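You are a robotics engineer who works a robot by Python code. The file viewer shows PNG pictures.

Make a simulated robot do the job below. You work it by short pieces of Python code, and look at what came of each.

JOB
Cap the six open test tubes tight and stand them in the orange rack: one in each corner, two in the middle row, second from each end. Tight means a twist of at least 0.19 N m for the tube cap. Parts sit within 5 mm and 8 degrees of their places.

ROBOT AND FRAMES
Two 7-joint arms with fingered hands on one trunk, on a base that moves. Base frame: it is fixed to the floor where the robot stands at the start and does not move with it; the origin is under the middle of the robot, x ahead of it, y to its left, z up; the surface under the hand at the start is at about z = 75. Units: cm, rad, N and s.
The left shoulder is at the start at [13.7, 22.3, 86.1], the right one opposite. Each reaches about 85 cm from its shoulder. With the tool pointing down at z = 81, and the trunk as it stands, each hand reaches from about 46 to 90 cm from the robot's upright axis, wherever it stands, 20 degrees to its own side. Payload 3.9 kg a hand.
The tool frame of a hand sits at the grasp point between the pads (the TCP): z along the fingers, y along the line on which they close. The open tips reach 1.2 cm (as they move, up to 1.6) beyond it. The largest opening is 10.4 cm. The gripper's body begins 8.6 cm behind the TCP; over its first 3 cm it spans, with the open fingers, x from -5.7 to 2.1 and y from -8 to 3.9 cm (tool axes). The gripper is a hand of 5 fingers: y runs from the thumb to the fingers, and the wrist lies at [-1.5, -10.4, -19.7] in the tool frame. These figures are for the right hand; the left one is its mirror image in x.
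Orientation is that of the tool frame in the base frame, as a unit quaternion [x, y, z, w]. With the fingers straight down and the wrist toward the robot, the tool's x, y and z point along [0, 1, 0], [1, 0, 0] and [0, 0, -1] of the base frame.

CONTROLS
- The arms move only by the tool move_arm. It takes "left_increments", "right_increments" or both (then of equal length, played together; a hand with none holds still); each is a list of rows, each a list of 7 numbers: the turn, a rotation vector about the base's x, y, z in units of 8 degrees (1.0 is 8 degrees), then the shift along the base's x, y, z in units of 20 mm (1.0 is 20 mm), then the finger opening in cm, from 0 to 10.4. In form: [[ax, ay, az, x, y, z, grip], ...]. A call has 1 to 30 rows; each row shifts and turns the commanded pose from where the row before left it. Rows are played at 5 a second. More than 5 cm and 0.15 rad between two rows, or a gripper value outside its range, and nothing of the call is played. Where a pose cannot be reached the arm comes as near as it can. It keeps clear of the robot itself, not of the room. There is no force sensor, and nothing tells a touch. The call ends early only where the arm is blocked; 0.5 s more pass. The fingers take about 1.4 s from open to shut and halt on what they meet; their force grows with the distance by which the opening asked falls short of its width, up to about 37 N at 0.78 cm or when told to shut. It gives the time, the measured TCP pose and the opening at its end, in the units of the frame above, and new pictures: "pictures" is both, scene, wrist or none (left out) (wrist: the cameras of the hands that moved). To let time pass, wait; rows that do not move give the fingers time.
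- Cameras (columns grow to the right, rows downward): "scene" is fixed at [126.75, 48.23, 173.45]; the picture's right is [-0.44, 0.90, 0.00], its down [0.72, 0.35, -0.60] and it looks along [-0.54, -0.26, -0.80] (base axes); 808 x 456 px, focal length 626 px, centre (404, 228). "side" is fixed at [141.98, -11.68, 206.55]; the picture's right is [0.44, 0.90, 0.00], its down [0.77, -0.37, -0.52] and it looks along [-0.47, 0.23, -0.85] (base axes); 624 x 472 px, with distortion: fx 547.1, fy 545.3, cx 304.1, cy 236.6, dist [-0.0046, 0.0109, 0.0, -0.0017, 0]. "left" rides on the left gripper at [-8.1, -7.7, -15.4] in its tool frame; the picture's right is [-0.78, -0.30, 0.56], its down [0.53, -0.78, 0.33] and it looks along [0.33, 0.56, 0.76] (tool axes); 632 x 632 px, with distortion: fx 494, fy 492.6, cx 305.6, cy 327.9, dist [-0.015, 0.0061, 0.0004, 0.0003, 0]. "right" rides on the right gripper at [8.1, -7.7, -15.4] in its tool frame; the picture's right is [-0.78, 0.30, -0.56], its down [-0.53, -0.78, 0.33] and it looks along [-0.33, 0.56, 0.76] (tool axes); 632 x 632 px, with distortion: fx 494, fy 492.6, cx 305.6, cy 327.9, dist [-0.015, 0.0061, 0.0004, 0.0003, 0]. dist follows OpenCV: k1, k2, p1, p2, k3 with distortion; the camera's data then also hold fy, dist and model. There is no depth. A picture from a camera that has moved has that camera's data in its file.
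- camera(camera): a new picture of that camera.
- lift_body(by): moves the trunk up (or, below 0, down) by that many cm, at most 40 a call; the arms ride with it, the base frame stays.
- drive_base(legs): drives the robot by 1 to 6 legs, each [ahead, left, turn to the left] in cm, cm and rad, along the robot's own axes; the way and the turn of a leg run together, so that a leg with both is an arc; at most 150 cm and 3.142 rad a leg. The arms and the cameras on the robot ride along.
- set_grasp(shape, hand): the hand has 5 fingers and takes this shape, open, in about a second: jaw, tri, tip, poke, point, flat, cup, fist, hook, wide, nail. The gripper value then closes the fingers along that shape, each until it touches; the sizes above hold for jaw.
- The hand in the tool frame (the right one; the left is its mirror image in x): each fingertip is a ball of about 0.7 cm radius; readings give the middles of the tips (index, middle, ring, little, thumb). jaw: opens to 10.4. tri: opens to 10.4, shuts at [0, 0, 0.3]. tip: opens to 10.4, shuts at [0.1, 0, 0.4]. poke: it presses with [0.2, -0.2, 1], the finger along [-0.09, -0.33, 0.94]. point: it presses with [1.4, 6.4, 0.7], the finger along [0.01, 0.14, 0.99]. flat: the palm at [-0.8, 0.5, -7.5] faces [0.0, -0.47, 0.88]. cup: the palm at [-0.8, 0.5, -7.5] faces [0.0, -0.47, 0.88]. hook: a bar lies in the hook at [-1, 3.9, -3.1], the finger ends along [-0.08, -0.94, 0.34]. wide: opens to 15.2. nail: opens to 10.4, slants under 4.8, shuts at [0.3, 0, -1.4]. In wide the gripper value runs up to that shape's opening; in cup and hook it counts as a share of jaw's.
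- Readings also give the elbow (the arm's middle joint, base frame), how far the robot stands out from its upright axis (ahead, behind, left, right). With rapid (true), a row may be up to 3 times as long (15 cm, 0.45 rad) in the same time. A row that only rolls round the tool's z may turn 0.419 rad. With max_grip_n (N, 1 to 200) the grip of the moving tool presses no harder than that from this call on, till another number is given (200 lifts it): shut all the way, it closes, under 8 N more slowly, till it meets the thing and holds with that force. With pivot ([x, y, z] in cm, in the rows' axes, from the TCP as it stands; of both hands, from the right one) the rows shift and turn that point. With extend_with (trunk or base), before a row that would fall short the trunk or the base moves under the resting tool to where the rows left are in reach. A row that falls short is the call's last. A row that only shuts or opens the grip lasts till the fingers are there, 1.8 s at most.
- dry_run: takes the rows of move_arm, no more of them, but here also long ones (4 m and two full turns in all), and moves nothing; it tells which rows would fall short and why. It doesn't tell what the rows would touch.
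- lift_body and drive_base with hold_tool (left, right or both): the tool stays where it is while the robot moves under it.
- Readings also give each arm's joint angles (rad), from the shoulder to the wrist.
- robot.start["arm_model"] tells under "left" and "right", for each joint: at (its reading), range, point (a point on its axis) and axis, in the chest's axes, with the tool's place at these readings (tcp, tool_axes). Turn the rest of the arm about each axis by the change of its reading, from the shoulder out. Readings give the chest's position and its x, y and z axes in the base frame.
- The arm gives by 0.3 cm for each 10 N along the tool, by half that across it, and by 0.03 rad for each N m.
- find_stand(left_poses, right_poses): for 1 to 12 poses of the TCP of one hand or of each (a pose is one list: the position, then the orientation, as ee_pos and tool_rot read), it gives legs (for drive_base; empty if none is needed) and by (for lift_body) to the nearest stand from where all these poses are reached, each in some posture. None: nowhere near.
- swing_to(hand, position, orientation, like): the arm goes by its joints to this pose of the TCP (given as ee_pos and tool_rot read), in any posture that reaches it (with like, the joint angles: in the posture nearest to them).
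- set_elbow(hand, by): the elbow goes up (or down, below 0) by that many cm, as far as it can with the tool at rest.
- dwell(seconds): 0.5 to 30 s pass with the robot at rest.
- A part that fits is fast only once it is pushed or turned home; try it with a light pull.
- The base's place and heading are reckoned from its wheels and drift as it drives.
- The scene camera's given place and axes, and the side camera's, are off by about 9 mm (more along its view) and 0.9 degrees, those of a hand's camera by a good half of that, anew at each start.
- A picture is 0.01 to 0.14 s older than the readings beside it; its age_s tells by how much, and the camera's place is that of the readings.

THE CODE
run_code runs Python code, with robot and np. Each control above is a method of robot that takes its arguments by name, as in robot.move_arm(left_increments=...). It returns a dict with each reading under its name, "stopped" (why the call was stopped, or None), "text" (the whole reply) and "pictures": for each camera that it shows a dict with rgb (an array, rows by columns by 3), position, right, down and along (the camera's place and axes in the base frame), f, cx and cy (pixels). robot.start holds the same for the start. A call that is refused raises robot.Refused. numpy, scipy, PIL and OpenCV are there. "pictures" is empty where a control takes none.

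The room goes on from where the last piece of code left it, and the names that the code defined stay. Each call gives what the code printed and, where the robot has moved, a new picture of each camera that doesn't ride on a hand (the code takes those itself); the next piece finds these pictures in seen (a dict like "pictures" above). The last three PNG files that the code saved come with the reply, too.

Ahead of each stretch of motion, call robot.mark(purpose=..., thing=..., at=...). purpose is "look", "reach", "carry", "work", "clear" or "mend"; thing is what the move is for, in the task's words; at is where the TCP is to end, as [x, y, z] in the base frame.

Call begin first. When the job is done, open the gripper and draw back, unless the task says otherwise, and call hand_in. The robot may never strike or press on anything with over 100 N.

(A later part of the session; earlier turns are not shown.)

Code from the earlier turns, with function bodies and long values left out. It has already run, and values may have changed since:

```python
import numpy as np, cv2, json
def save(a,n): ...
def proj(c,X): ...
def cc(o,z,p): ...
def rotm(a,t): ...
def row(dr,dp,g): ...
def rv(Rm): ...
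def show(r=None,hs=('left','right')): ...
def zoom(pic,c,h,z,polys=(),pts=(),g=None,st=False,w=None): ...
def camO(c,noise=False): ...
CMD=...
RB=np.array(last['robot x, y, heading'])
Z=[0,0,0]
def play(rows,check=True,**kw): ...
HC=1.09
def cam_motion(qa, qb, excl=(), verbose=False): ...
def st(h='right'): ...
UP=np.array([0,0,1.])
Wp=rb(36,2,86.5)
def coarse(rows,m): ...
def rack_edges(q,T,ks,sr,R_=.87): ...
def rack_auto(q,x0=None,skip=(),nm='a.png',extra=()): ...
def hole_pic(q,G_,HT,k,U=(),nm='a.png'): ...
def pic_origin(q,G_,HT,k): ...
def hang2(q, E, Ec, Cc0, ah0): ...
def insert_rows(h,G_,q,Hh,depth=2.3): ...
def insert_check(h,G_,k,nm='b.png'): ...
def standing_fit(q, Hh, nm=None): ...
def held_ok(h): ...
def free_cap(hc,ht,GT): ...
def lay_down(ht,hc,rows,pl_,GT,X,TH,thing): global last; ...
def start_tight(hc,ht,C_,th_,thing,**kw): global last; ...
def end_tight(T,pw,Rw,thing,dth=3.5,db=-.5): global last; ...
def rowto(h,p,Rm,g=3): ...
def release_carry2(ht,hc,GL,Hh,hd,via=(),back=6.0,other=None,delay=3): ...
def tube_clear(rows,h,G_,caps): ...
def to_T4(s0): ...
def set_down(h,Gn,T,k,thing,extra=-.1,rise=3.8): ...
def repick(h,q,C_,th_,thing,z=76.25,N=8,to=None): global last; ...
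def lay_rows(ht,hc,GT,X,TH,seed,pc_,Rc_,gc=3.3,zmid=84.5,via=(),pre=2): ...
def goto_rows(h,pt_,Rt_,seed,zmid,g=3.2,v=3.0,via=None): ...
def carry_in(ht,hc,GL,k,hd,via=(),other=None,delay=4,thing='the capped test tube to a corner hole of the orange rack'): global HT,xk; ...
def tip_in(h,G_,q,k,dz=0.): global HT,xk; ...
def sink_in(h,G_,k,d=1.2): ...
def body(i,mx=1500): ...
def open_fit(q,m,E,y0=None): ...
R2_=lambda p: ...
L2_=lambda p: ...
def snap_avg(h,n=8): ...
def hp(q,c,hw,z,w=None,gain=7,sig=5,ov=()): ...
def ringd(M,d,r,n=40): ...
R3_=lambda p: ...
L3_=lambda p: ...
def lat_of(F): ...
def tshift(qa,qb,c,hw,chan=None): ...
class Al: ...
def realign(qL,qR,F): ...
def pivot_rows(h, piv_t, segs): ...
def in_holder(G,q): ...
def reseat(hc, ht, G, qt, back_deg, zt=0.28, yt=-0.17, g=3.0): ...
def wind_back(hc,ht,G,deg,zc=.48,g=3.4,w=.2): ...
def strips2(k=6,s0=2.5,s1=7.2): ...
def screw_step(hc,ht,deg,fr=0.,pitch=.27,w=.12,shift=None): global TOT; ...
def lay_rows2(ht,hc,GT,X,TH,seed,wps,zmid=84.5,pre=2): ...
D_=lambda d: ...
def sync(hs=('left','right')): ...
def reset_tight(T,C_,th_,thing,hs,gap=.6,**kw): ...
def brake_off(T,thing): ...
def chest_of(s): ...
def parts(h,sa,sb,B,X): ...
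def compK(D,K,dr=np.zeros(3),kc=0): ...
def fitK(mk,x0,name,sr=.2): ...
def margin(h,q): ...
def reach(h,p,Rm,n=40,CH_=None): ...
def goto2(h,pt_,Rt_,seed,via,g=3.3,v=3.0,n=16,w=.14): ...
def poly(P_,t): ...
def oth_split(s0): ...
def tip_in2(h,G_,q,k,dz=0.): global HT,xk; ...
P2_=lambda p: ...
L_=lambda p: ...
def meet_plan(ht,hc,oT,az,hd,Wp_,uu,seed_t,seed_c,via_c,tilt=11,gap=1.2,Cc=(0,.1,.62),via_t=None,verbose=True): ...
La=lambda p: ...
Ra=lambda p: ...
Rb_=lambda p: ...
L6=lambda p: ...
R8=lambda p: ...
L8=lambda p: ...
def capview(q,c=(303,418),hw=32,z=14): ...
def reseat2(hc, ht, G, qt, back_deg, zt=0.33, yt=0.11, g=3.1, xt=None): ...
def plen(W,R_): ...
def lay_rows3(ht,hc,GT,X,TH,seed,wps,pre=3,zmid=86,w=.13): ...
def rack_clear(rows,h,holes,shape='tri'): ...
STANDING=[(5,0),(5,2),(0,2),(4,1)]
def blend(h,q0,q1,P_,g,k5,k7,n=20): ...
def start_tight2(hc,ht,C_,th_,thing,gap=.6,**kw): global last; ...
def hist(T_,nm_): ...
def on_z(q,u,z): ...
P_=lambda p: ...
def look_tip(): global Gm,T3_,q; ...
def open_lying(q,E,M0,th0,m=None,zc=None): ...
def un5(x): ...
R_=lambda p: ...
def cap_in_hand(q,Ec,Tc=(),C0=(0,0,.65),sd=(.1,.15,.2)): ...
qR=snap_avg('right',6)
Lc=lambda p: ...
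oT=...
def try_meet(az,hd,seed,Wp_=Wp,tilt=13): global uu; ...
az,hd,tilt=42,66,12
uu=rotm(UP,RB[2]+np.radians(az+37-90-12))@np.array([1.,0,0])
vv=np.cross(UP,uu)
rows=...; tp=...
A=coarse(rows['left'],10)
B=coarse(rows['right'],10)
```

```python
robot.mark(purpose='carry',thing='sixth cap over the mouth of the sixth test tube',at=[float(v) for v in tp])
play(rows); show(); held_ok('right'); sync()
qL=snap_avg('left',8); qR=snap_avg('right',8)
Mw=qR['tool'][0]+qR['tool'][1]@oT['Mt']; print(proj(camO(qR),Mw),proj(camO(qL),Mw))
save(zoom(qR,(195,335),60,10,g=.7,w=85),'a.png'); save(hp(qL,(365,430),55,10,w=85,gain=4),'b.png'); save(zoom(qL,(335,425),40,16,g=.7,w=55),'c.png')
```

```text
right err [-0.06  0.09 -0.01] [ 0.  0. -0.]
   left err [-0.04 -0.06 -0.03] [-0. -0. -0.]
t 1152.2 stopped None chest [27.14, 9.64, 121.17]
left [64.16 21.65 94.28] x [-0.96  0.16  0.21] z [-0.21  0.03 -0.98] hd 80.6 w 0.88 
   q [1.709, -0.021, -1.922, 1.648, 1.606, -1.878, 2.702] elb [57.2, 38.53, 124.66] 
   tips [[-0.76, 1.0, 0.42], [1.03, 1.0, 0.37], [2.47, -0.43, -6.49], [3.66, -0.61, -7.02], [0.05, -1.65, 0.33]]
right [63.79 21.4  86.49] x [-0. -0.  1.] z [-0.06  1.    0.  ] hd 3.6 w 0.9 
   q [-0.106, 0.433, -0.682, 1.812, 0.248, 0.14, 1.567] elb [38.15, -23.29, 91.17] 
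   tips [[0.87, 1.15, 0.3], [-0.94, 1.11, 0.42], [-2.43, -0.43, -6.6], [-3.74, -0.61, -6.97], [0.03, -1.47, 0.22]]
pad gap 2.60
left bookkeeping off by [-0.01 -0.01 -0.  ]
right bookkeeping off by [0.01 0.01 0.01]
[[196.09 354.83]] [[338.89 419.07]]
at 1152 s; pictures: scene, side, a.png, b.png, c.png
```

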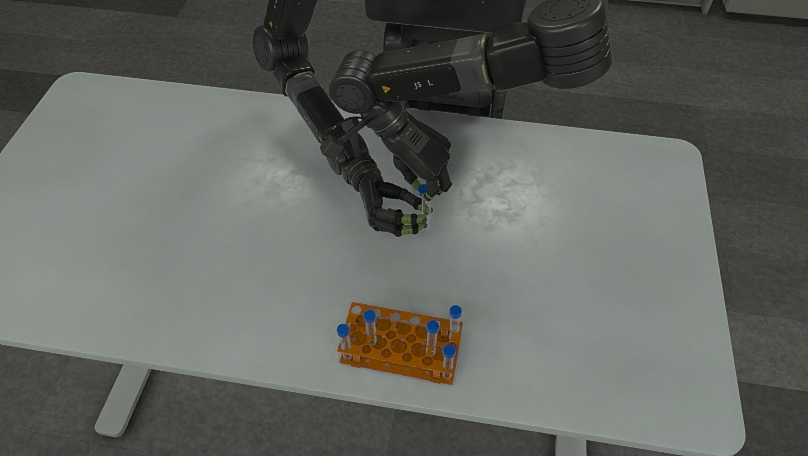

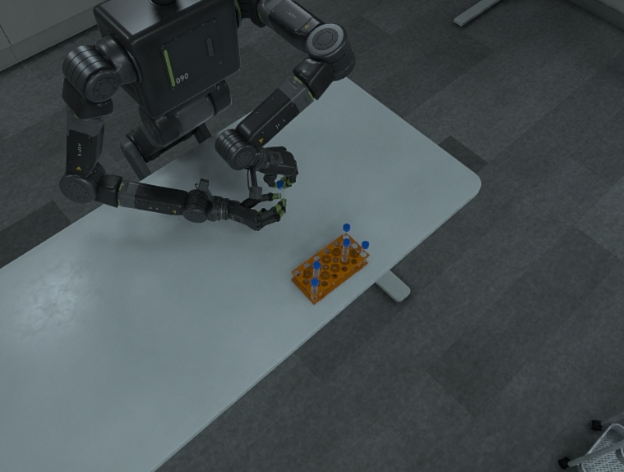

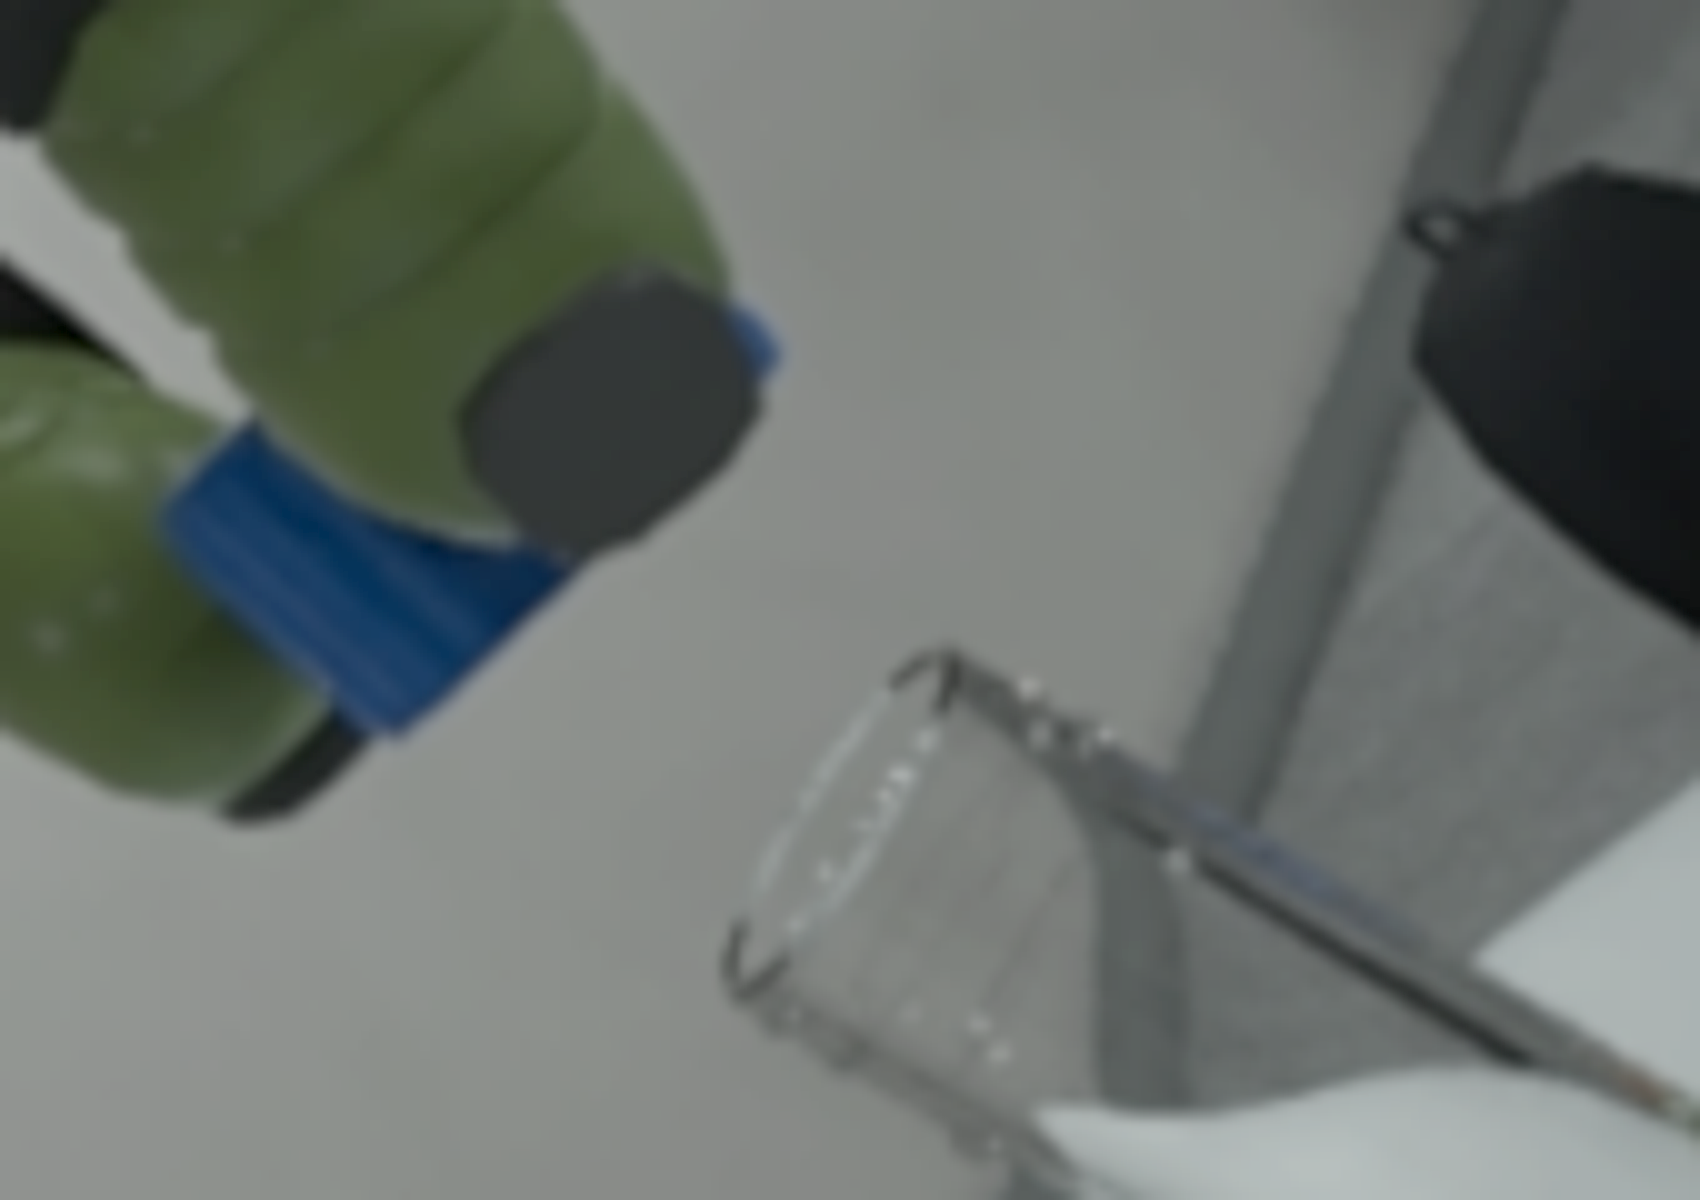

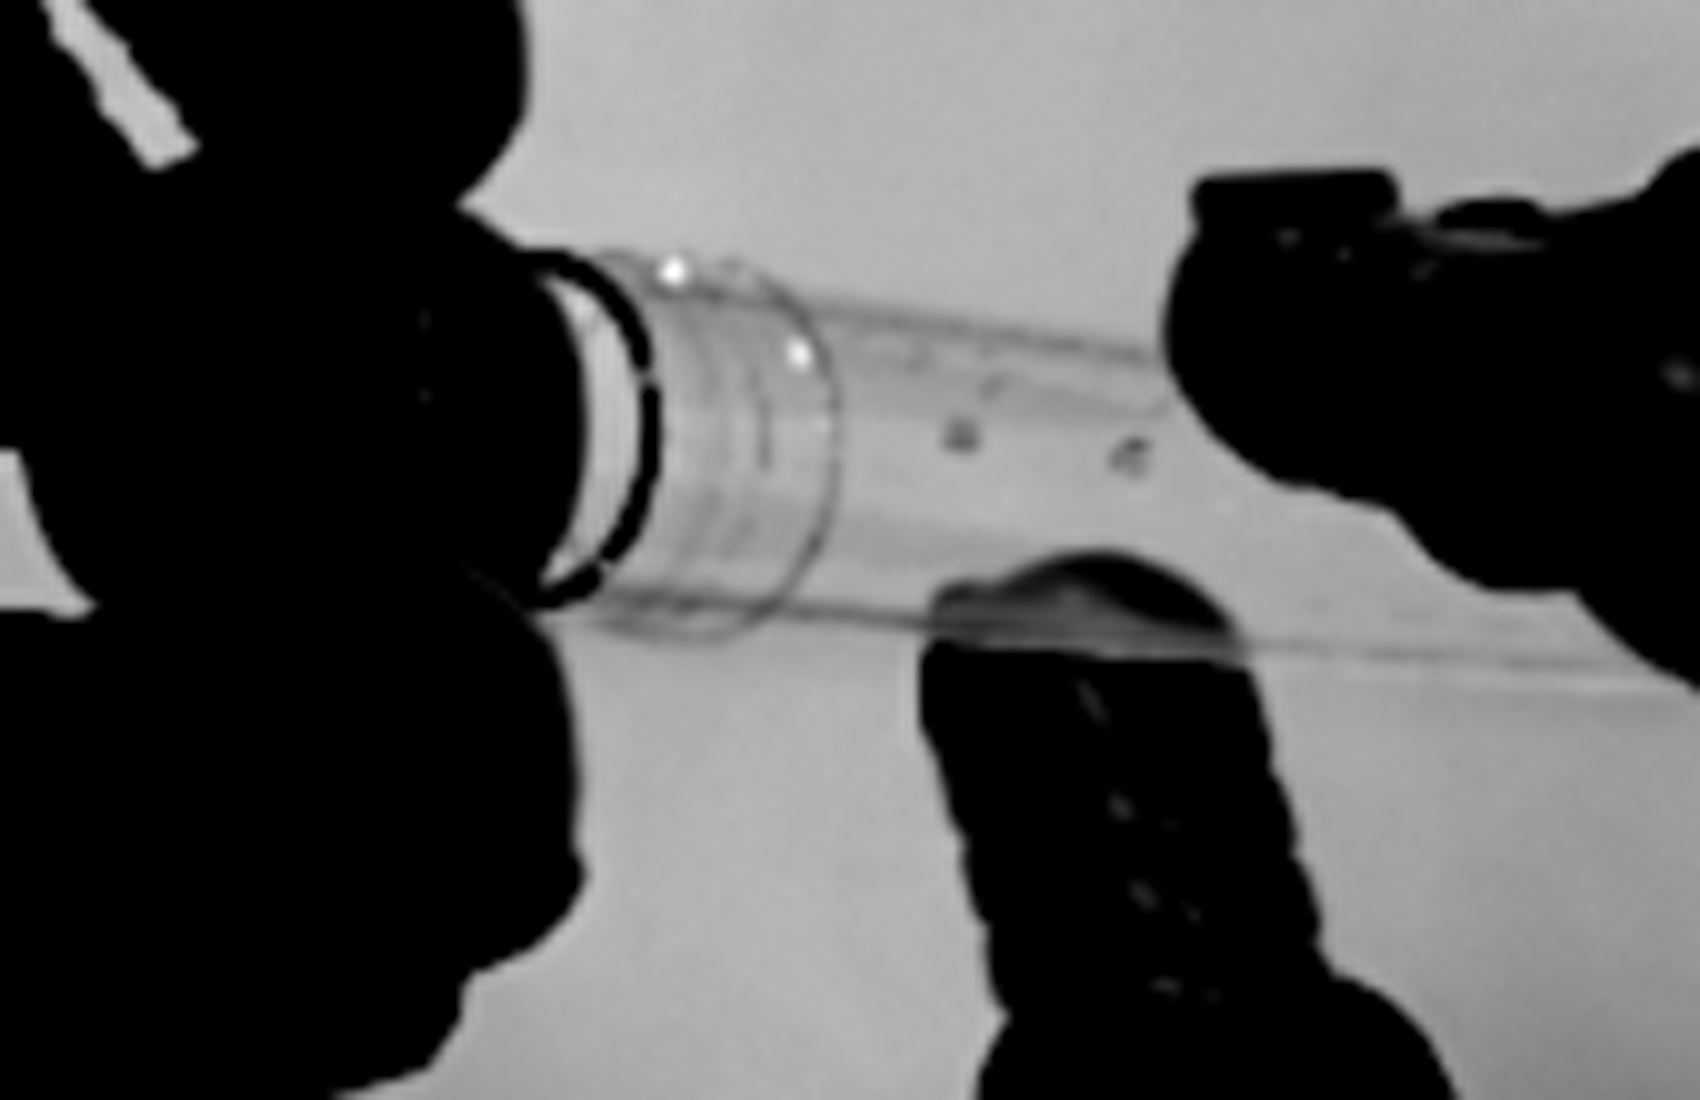

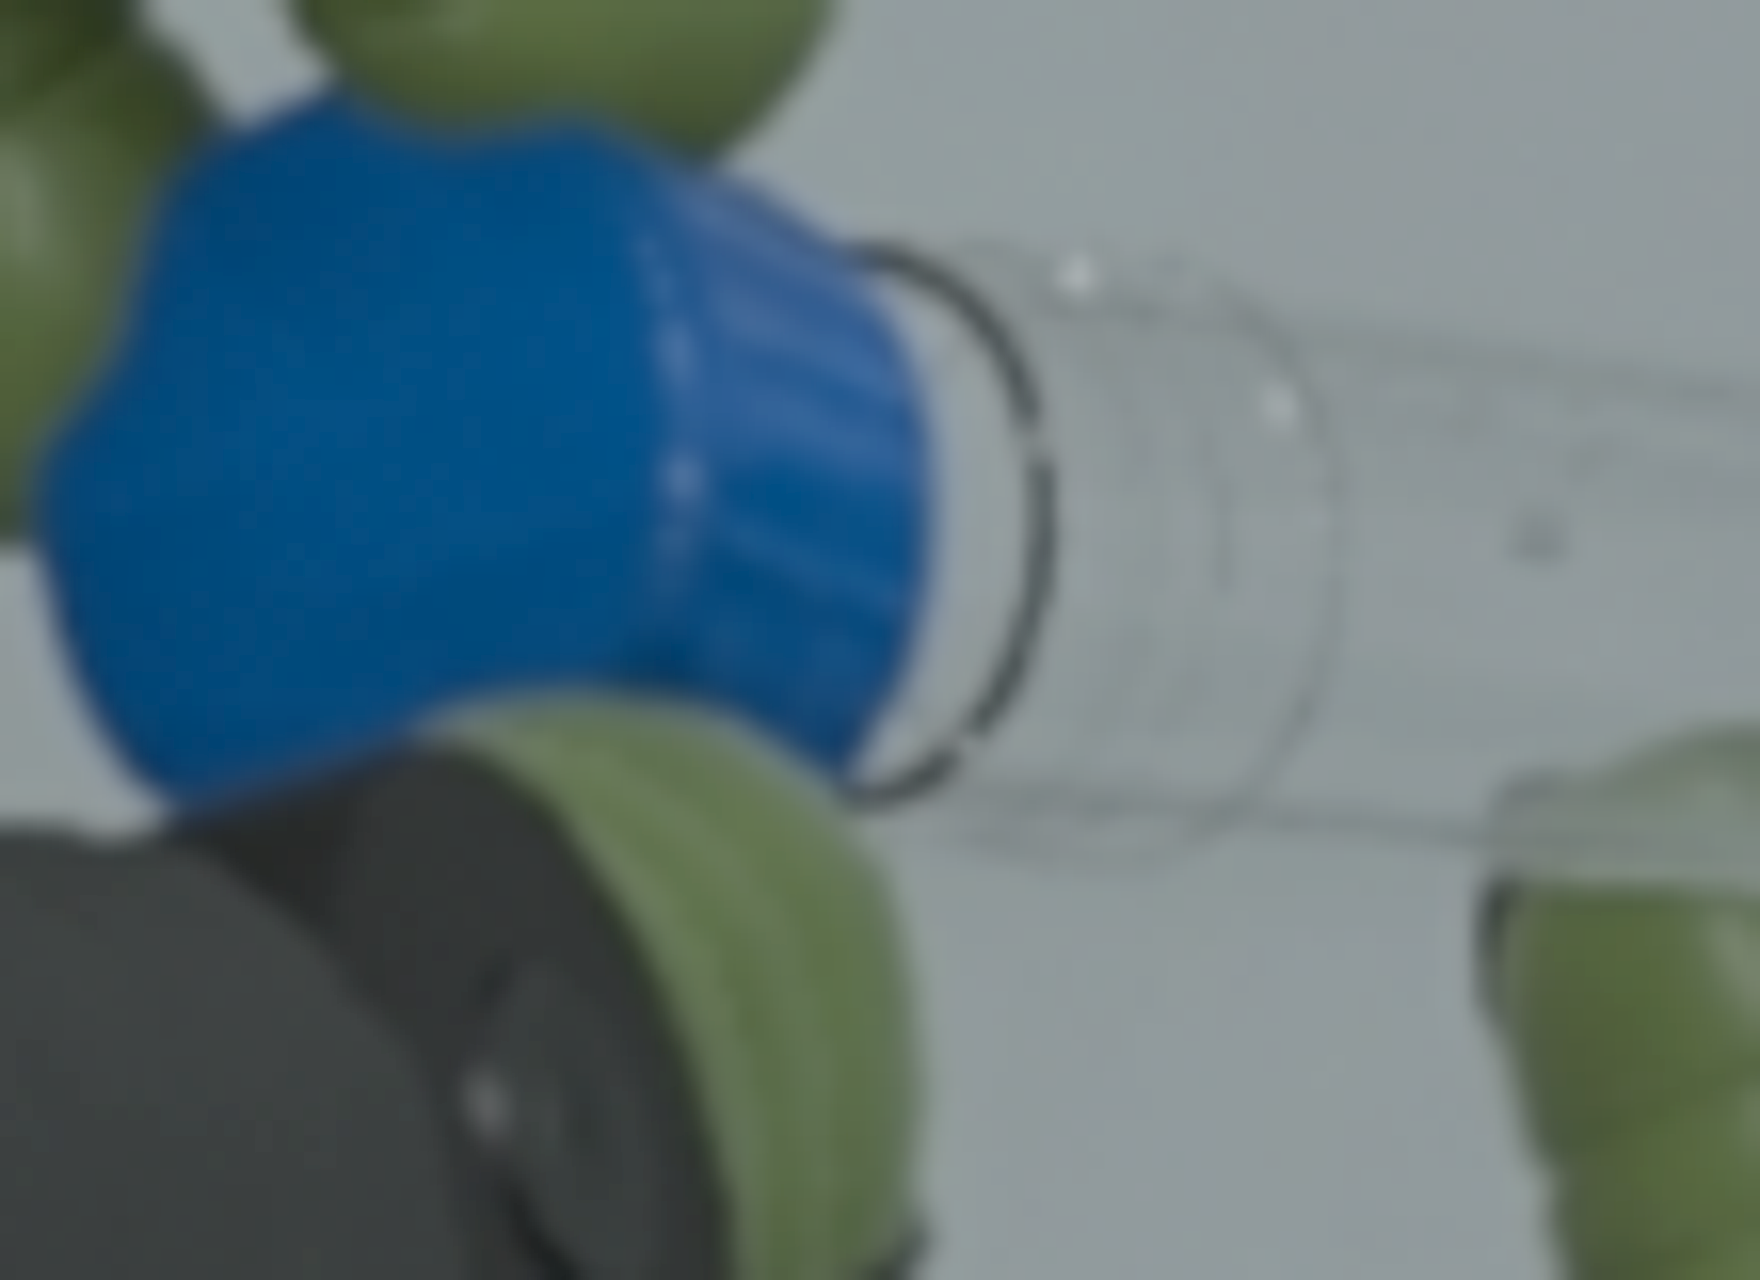

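```python
Ra=lambda p:cc((110,275),10,p); La=lambda p:cc((280,375),10,p); Lb=lambda p:cc((280,385),16,p)
save(hp(qR,(235,385),55,10,w=85,gain=4),'b.png')
mt=Ra((840,824)); Et=[Ra(p) for p in[(1150,762),(1400,918),(1600,1045)]]
Bt=[Ra(p) for p in[(245,425),(163,510),(230,595),(310,678),(383,738),(408,735),(490,655),(575,572),(782,357),(762,318),(738,302)]]
Ec=[La(p) for p in[(860,299),(1000,321),(1140,344),(950,645),(1100,652),(1230,661),(1600,695)]]
Rr_=[Lb(p) for p in[(870,255),(940,285),(1000,350),(1035,440),(1042,540),(1025,650),(985,725),(930,778),(870,802)]]
Kc=[Lb(p) for p in[(1240,300),(1305,380),(1338,500),(1335,630),(1300,750),(1230,835),(1140,868)]]
pr,Rr=qR['tool']; M0=pr+Rr@oT['Mt']; d0=Rr@oT['dt']
F=pair4(qR,qL,mt,Et,Ec,Rc_=Rr_,M0=M0,d0=d0,dprior=.05,Cc0=(0,0,.75),cprior=.2,Bt=Bt,aprior=.08,Mp=(.2,.2,.2),r0=.73,rs=.02,Kc=Kc,ks=(1.09,.81))
def rel(F_):
    l_,g_=lat_of(F_); print('u %.3f v %.3f gap %.3f'%(l_@uu,l_@vv,g_),'tilt u,v %.1f %.1f'%(np.degrees((F_['a']-F_['d'])@uu),np.degrees((F_['a']-F_['d'])@vv)),'d u,v %.3f %.3f'%(F_['d']@uu,F_['d']@vv)); return np.array([l_@uu,l_@vv,g_])
rel(F)
```

```text
mouth [63.64 21.95 91.69] d [-0.02  0.    1.  ] | in hand [ 5.16 -0.18  0.57] [ 1.   -0.01  0.  ] 
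cap [64.   21.56 93.57] a [ 0.21 -0.    0.98] [0.02 0.04] | in hand [ 0.05 -0.04  0.72] [-0.    0.03 -1.  ] 
offset [ 0.07 -0.09 -0.13  0.    0.    0.    0.15 -0.19  0.74  1.09  0.81] rel sd [0.02 0.02 0.03] cost 10.9/102
rim gap 1.34 lateral [ 0.27 -0.39  0.01] tilt deg 13.2
u 0.328 v -0.351 gap 1.338 tilt u,v 13.1 1.7 d u,v -0.020 -0.003
at 1152 s; pictures: b.png, a.png
```

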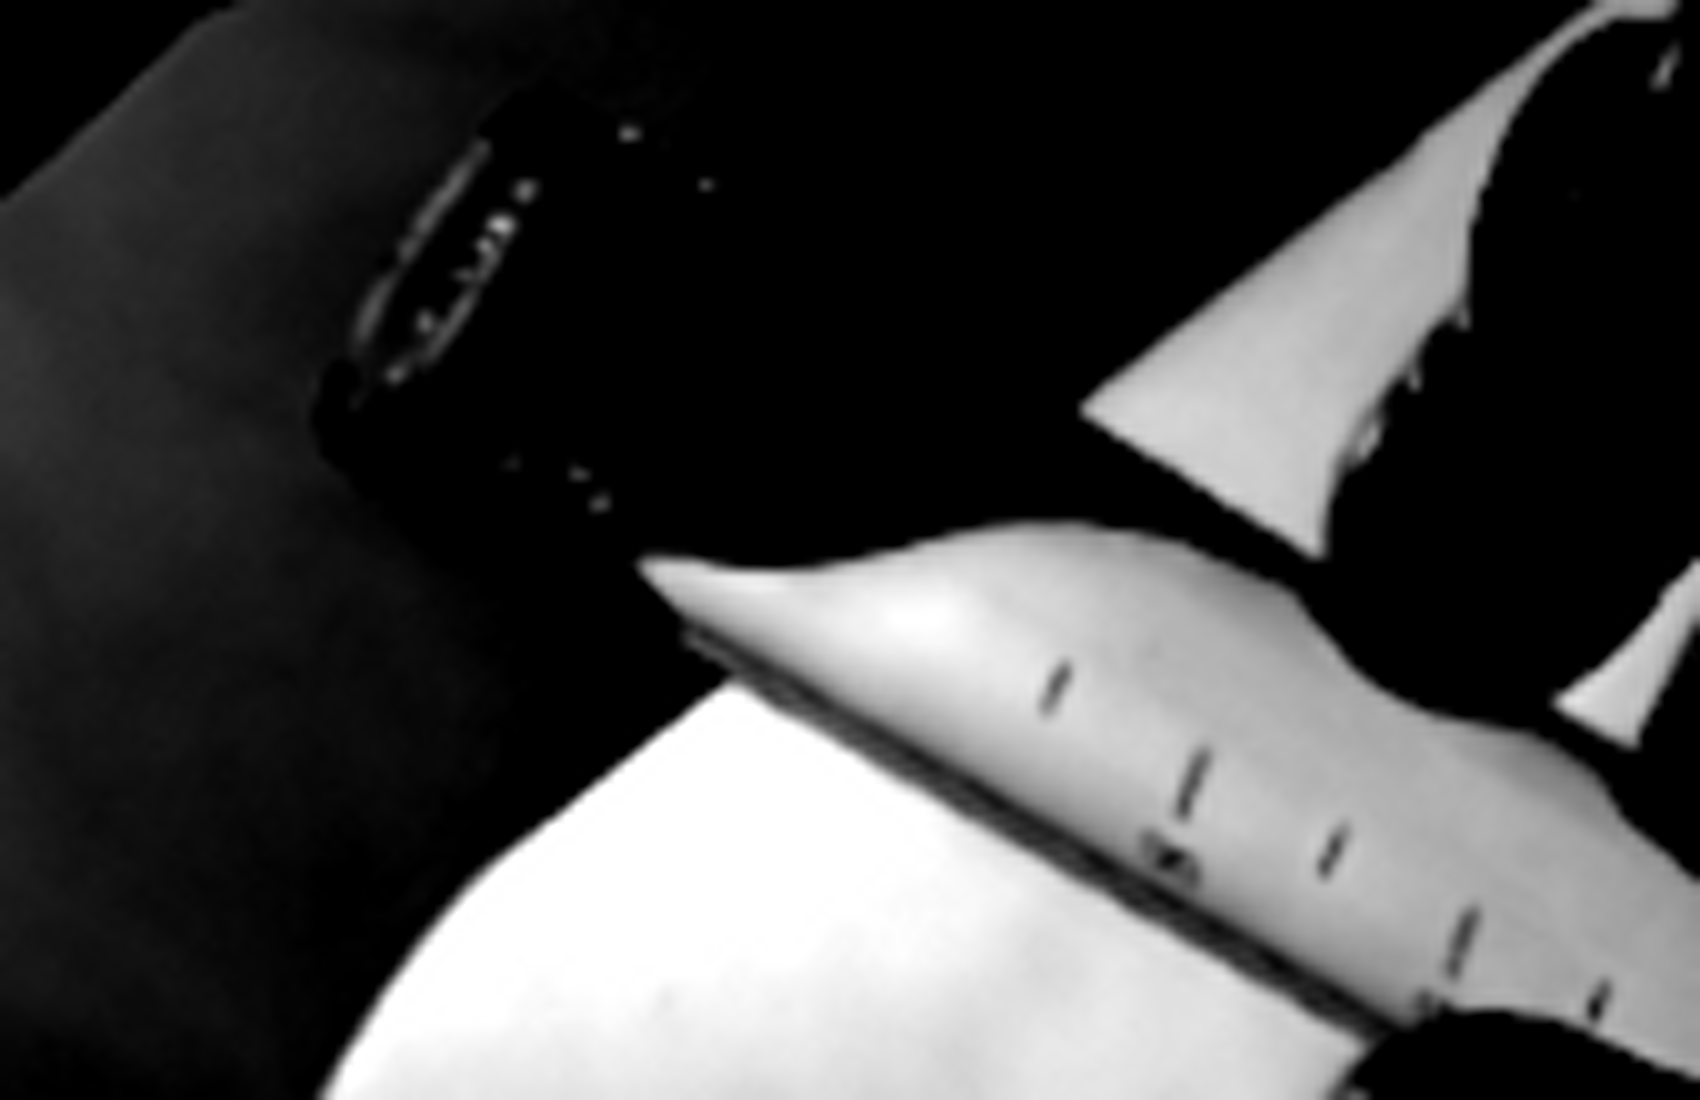

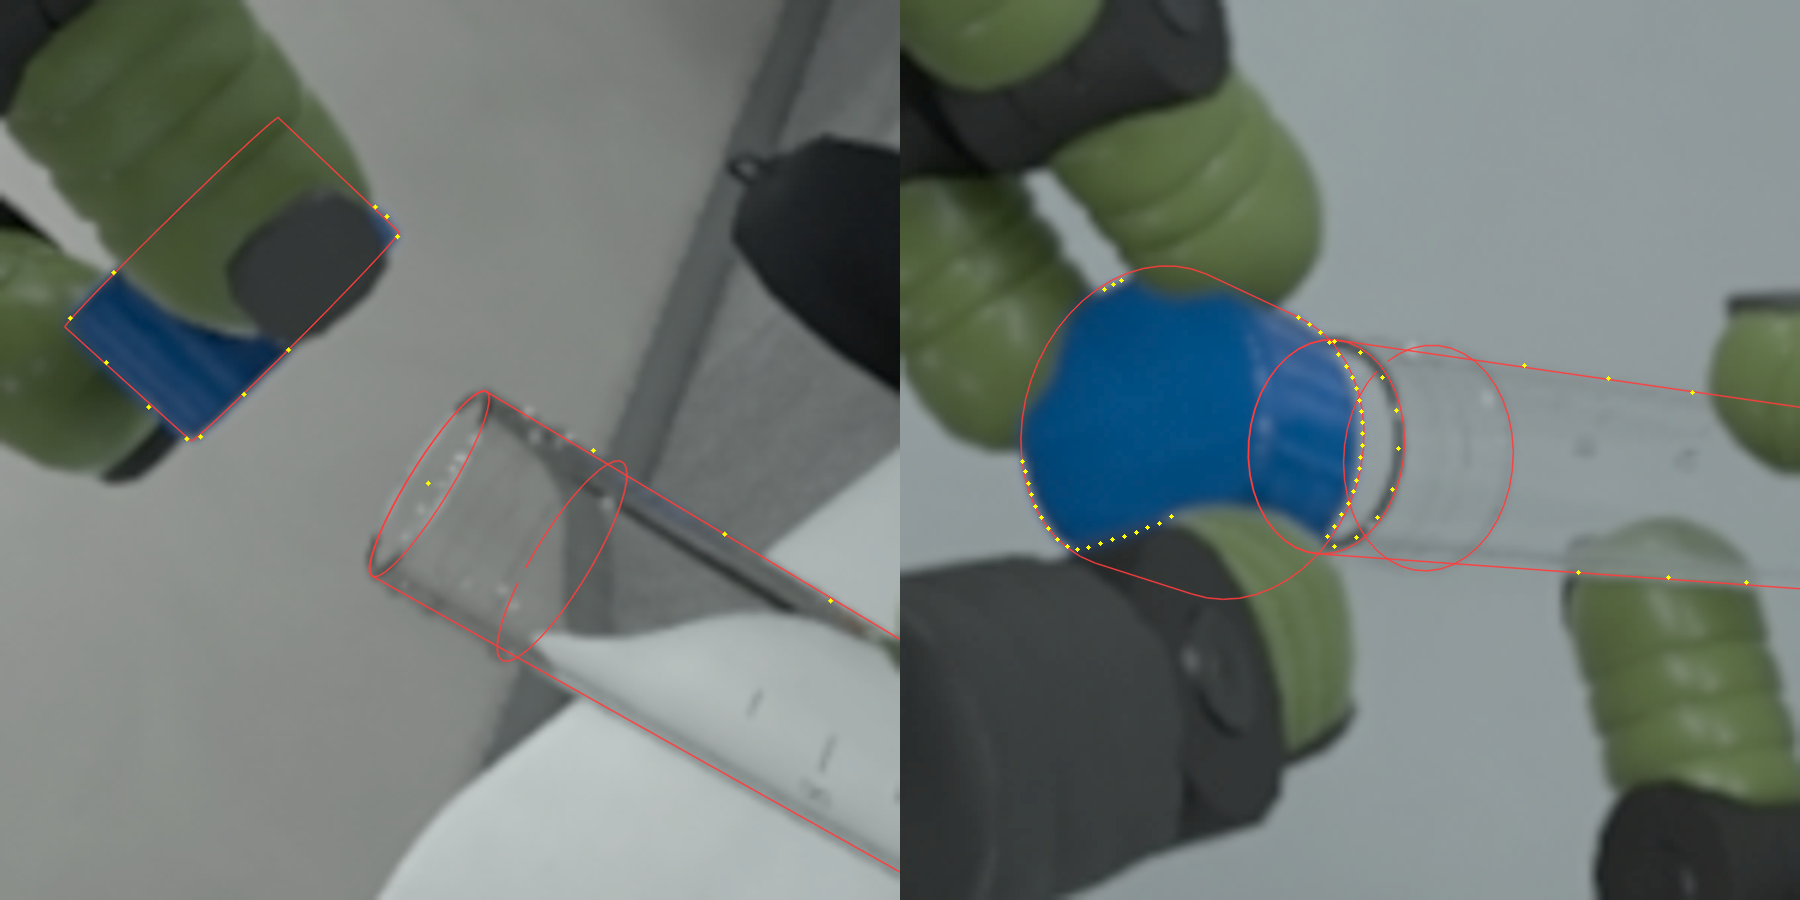

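```python
Et=Et+[cc((150,330),10,p) for p in[(800,722),(1000,835),(1200,950),(1100,418),(1300,545)]]
F=pair4(qR,qL,mt,Et,Ec,Rc_=Rr_,M0=M0,d0=d0,dprior=.05,Cc0=(0,0,.75),cprior=.2,Bt=Bt,aprior=.08,Mp=(.2,.2,.2),r0=.73,rs=.02,Kc=Kc,ks=(1.09,.81)); r_=rel(F)
F0=F; q0L=qL; q0R=qR; dn=F['d']; RIM=F['Cc']+[0,0,HC/2]
dl=uu*(.2-r_[0])+vv*(0-r_[1]); dz=r_[2]-.17; tv=uu*np.radians(1.2)
rows=pivot_rows('left',RIM,[(tv*a_,dl*a_-dn*dz*b_) for a_,b_ in((.4,.2),(.4,.28),(.2,.24),(0,.16),(0,.12))])
robot.mark(purpose='carry',thing='sixth cap: hook its low side over the neck',at=[float(v) for v in CMD['left'][0]+dl-dn*dz])
play(rows,free=False)
qL=snap_avg('left',8); qR=snap_avg('right',8); print(cam_motion(q0R,qR)); st('left'); st('right')
save(zoom(qR,(195,355),42,14,g=.7,w=65),'a.png'); save(hp(qL,(365,430),55,10,w=85,gain=4),'b.png'); save(zoom(qL,(335,425),40,16,g=.7,w=55),'c.png')
```

```text
mouth [63.62 21.91 91.7 ] d [-0.02 -0.    1.  ] | in hand [ 5.17 -0.2   0.53] [ 1.   -0.01  0.  ] 
cap [63.98 21.51 93.57] a [ 0.21 -0.    0.98] [0.02 0.04] | in hand [ 0.05 -0.04  0.72] [-0.    0.03 -1.  ] 
offset [ 0.05 -0.13 -0.12 -0.    0.    0.    0.11 -0.18  0.75  1.09  0.81] rel sd [0.02 0.02 0.03] cost 13.4/107
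rim gap 1.33 lateral [ 0.27 -0.39  0.  ] tilt deg 13.1
u 0.326 v -0.348 gap 1.334 tilt u,v 12.9 1.8 d u,v -0.017 -0.005
   left err [-0.05  0.02  0.07] [0.   0.   0.01]
[-0.54  0.18  0.01  0.04 -0.   -0.16]
   left w 0.88 I [-0.76, 1.0, 0.42] M [1.03, 1.0, 0.37] T [0.05, -1.65, 0.33]
   right w 0.9 I [0.87, 1.15, 0.3] M [-0.94, 1.11, 0.42] T [0.03, -1.47, 0.22]
at 1154 s; pictures: scene, side, a.png, b.png, c.png
```

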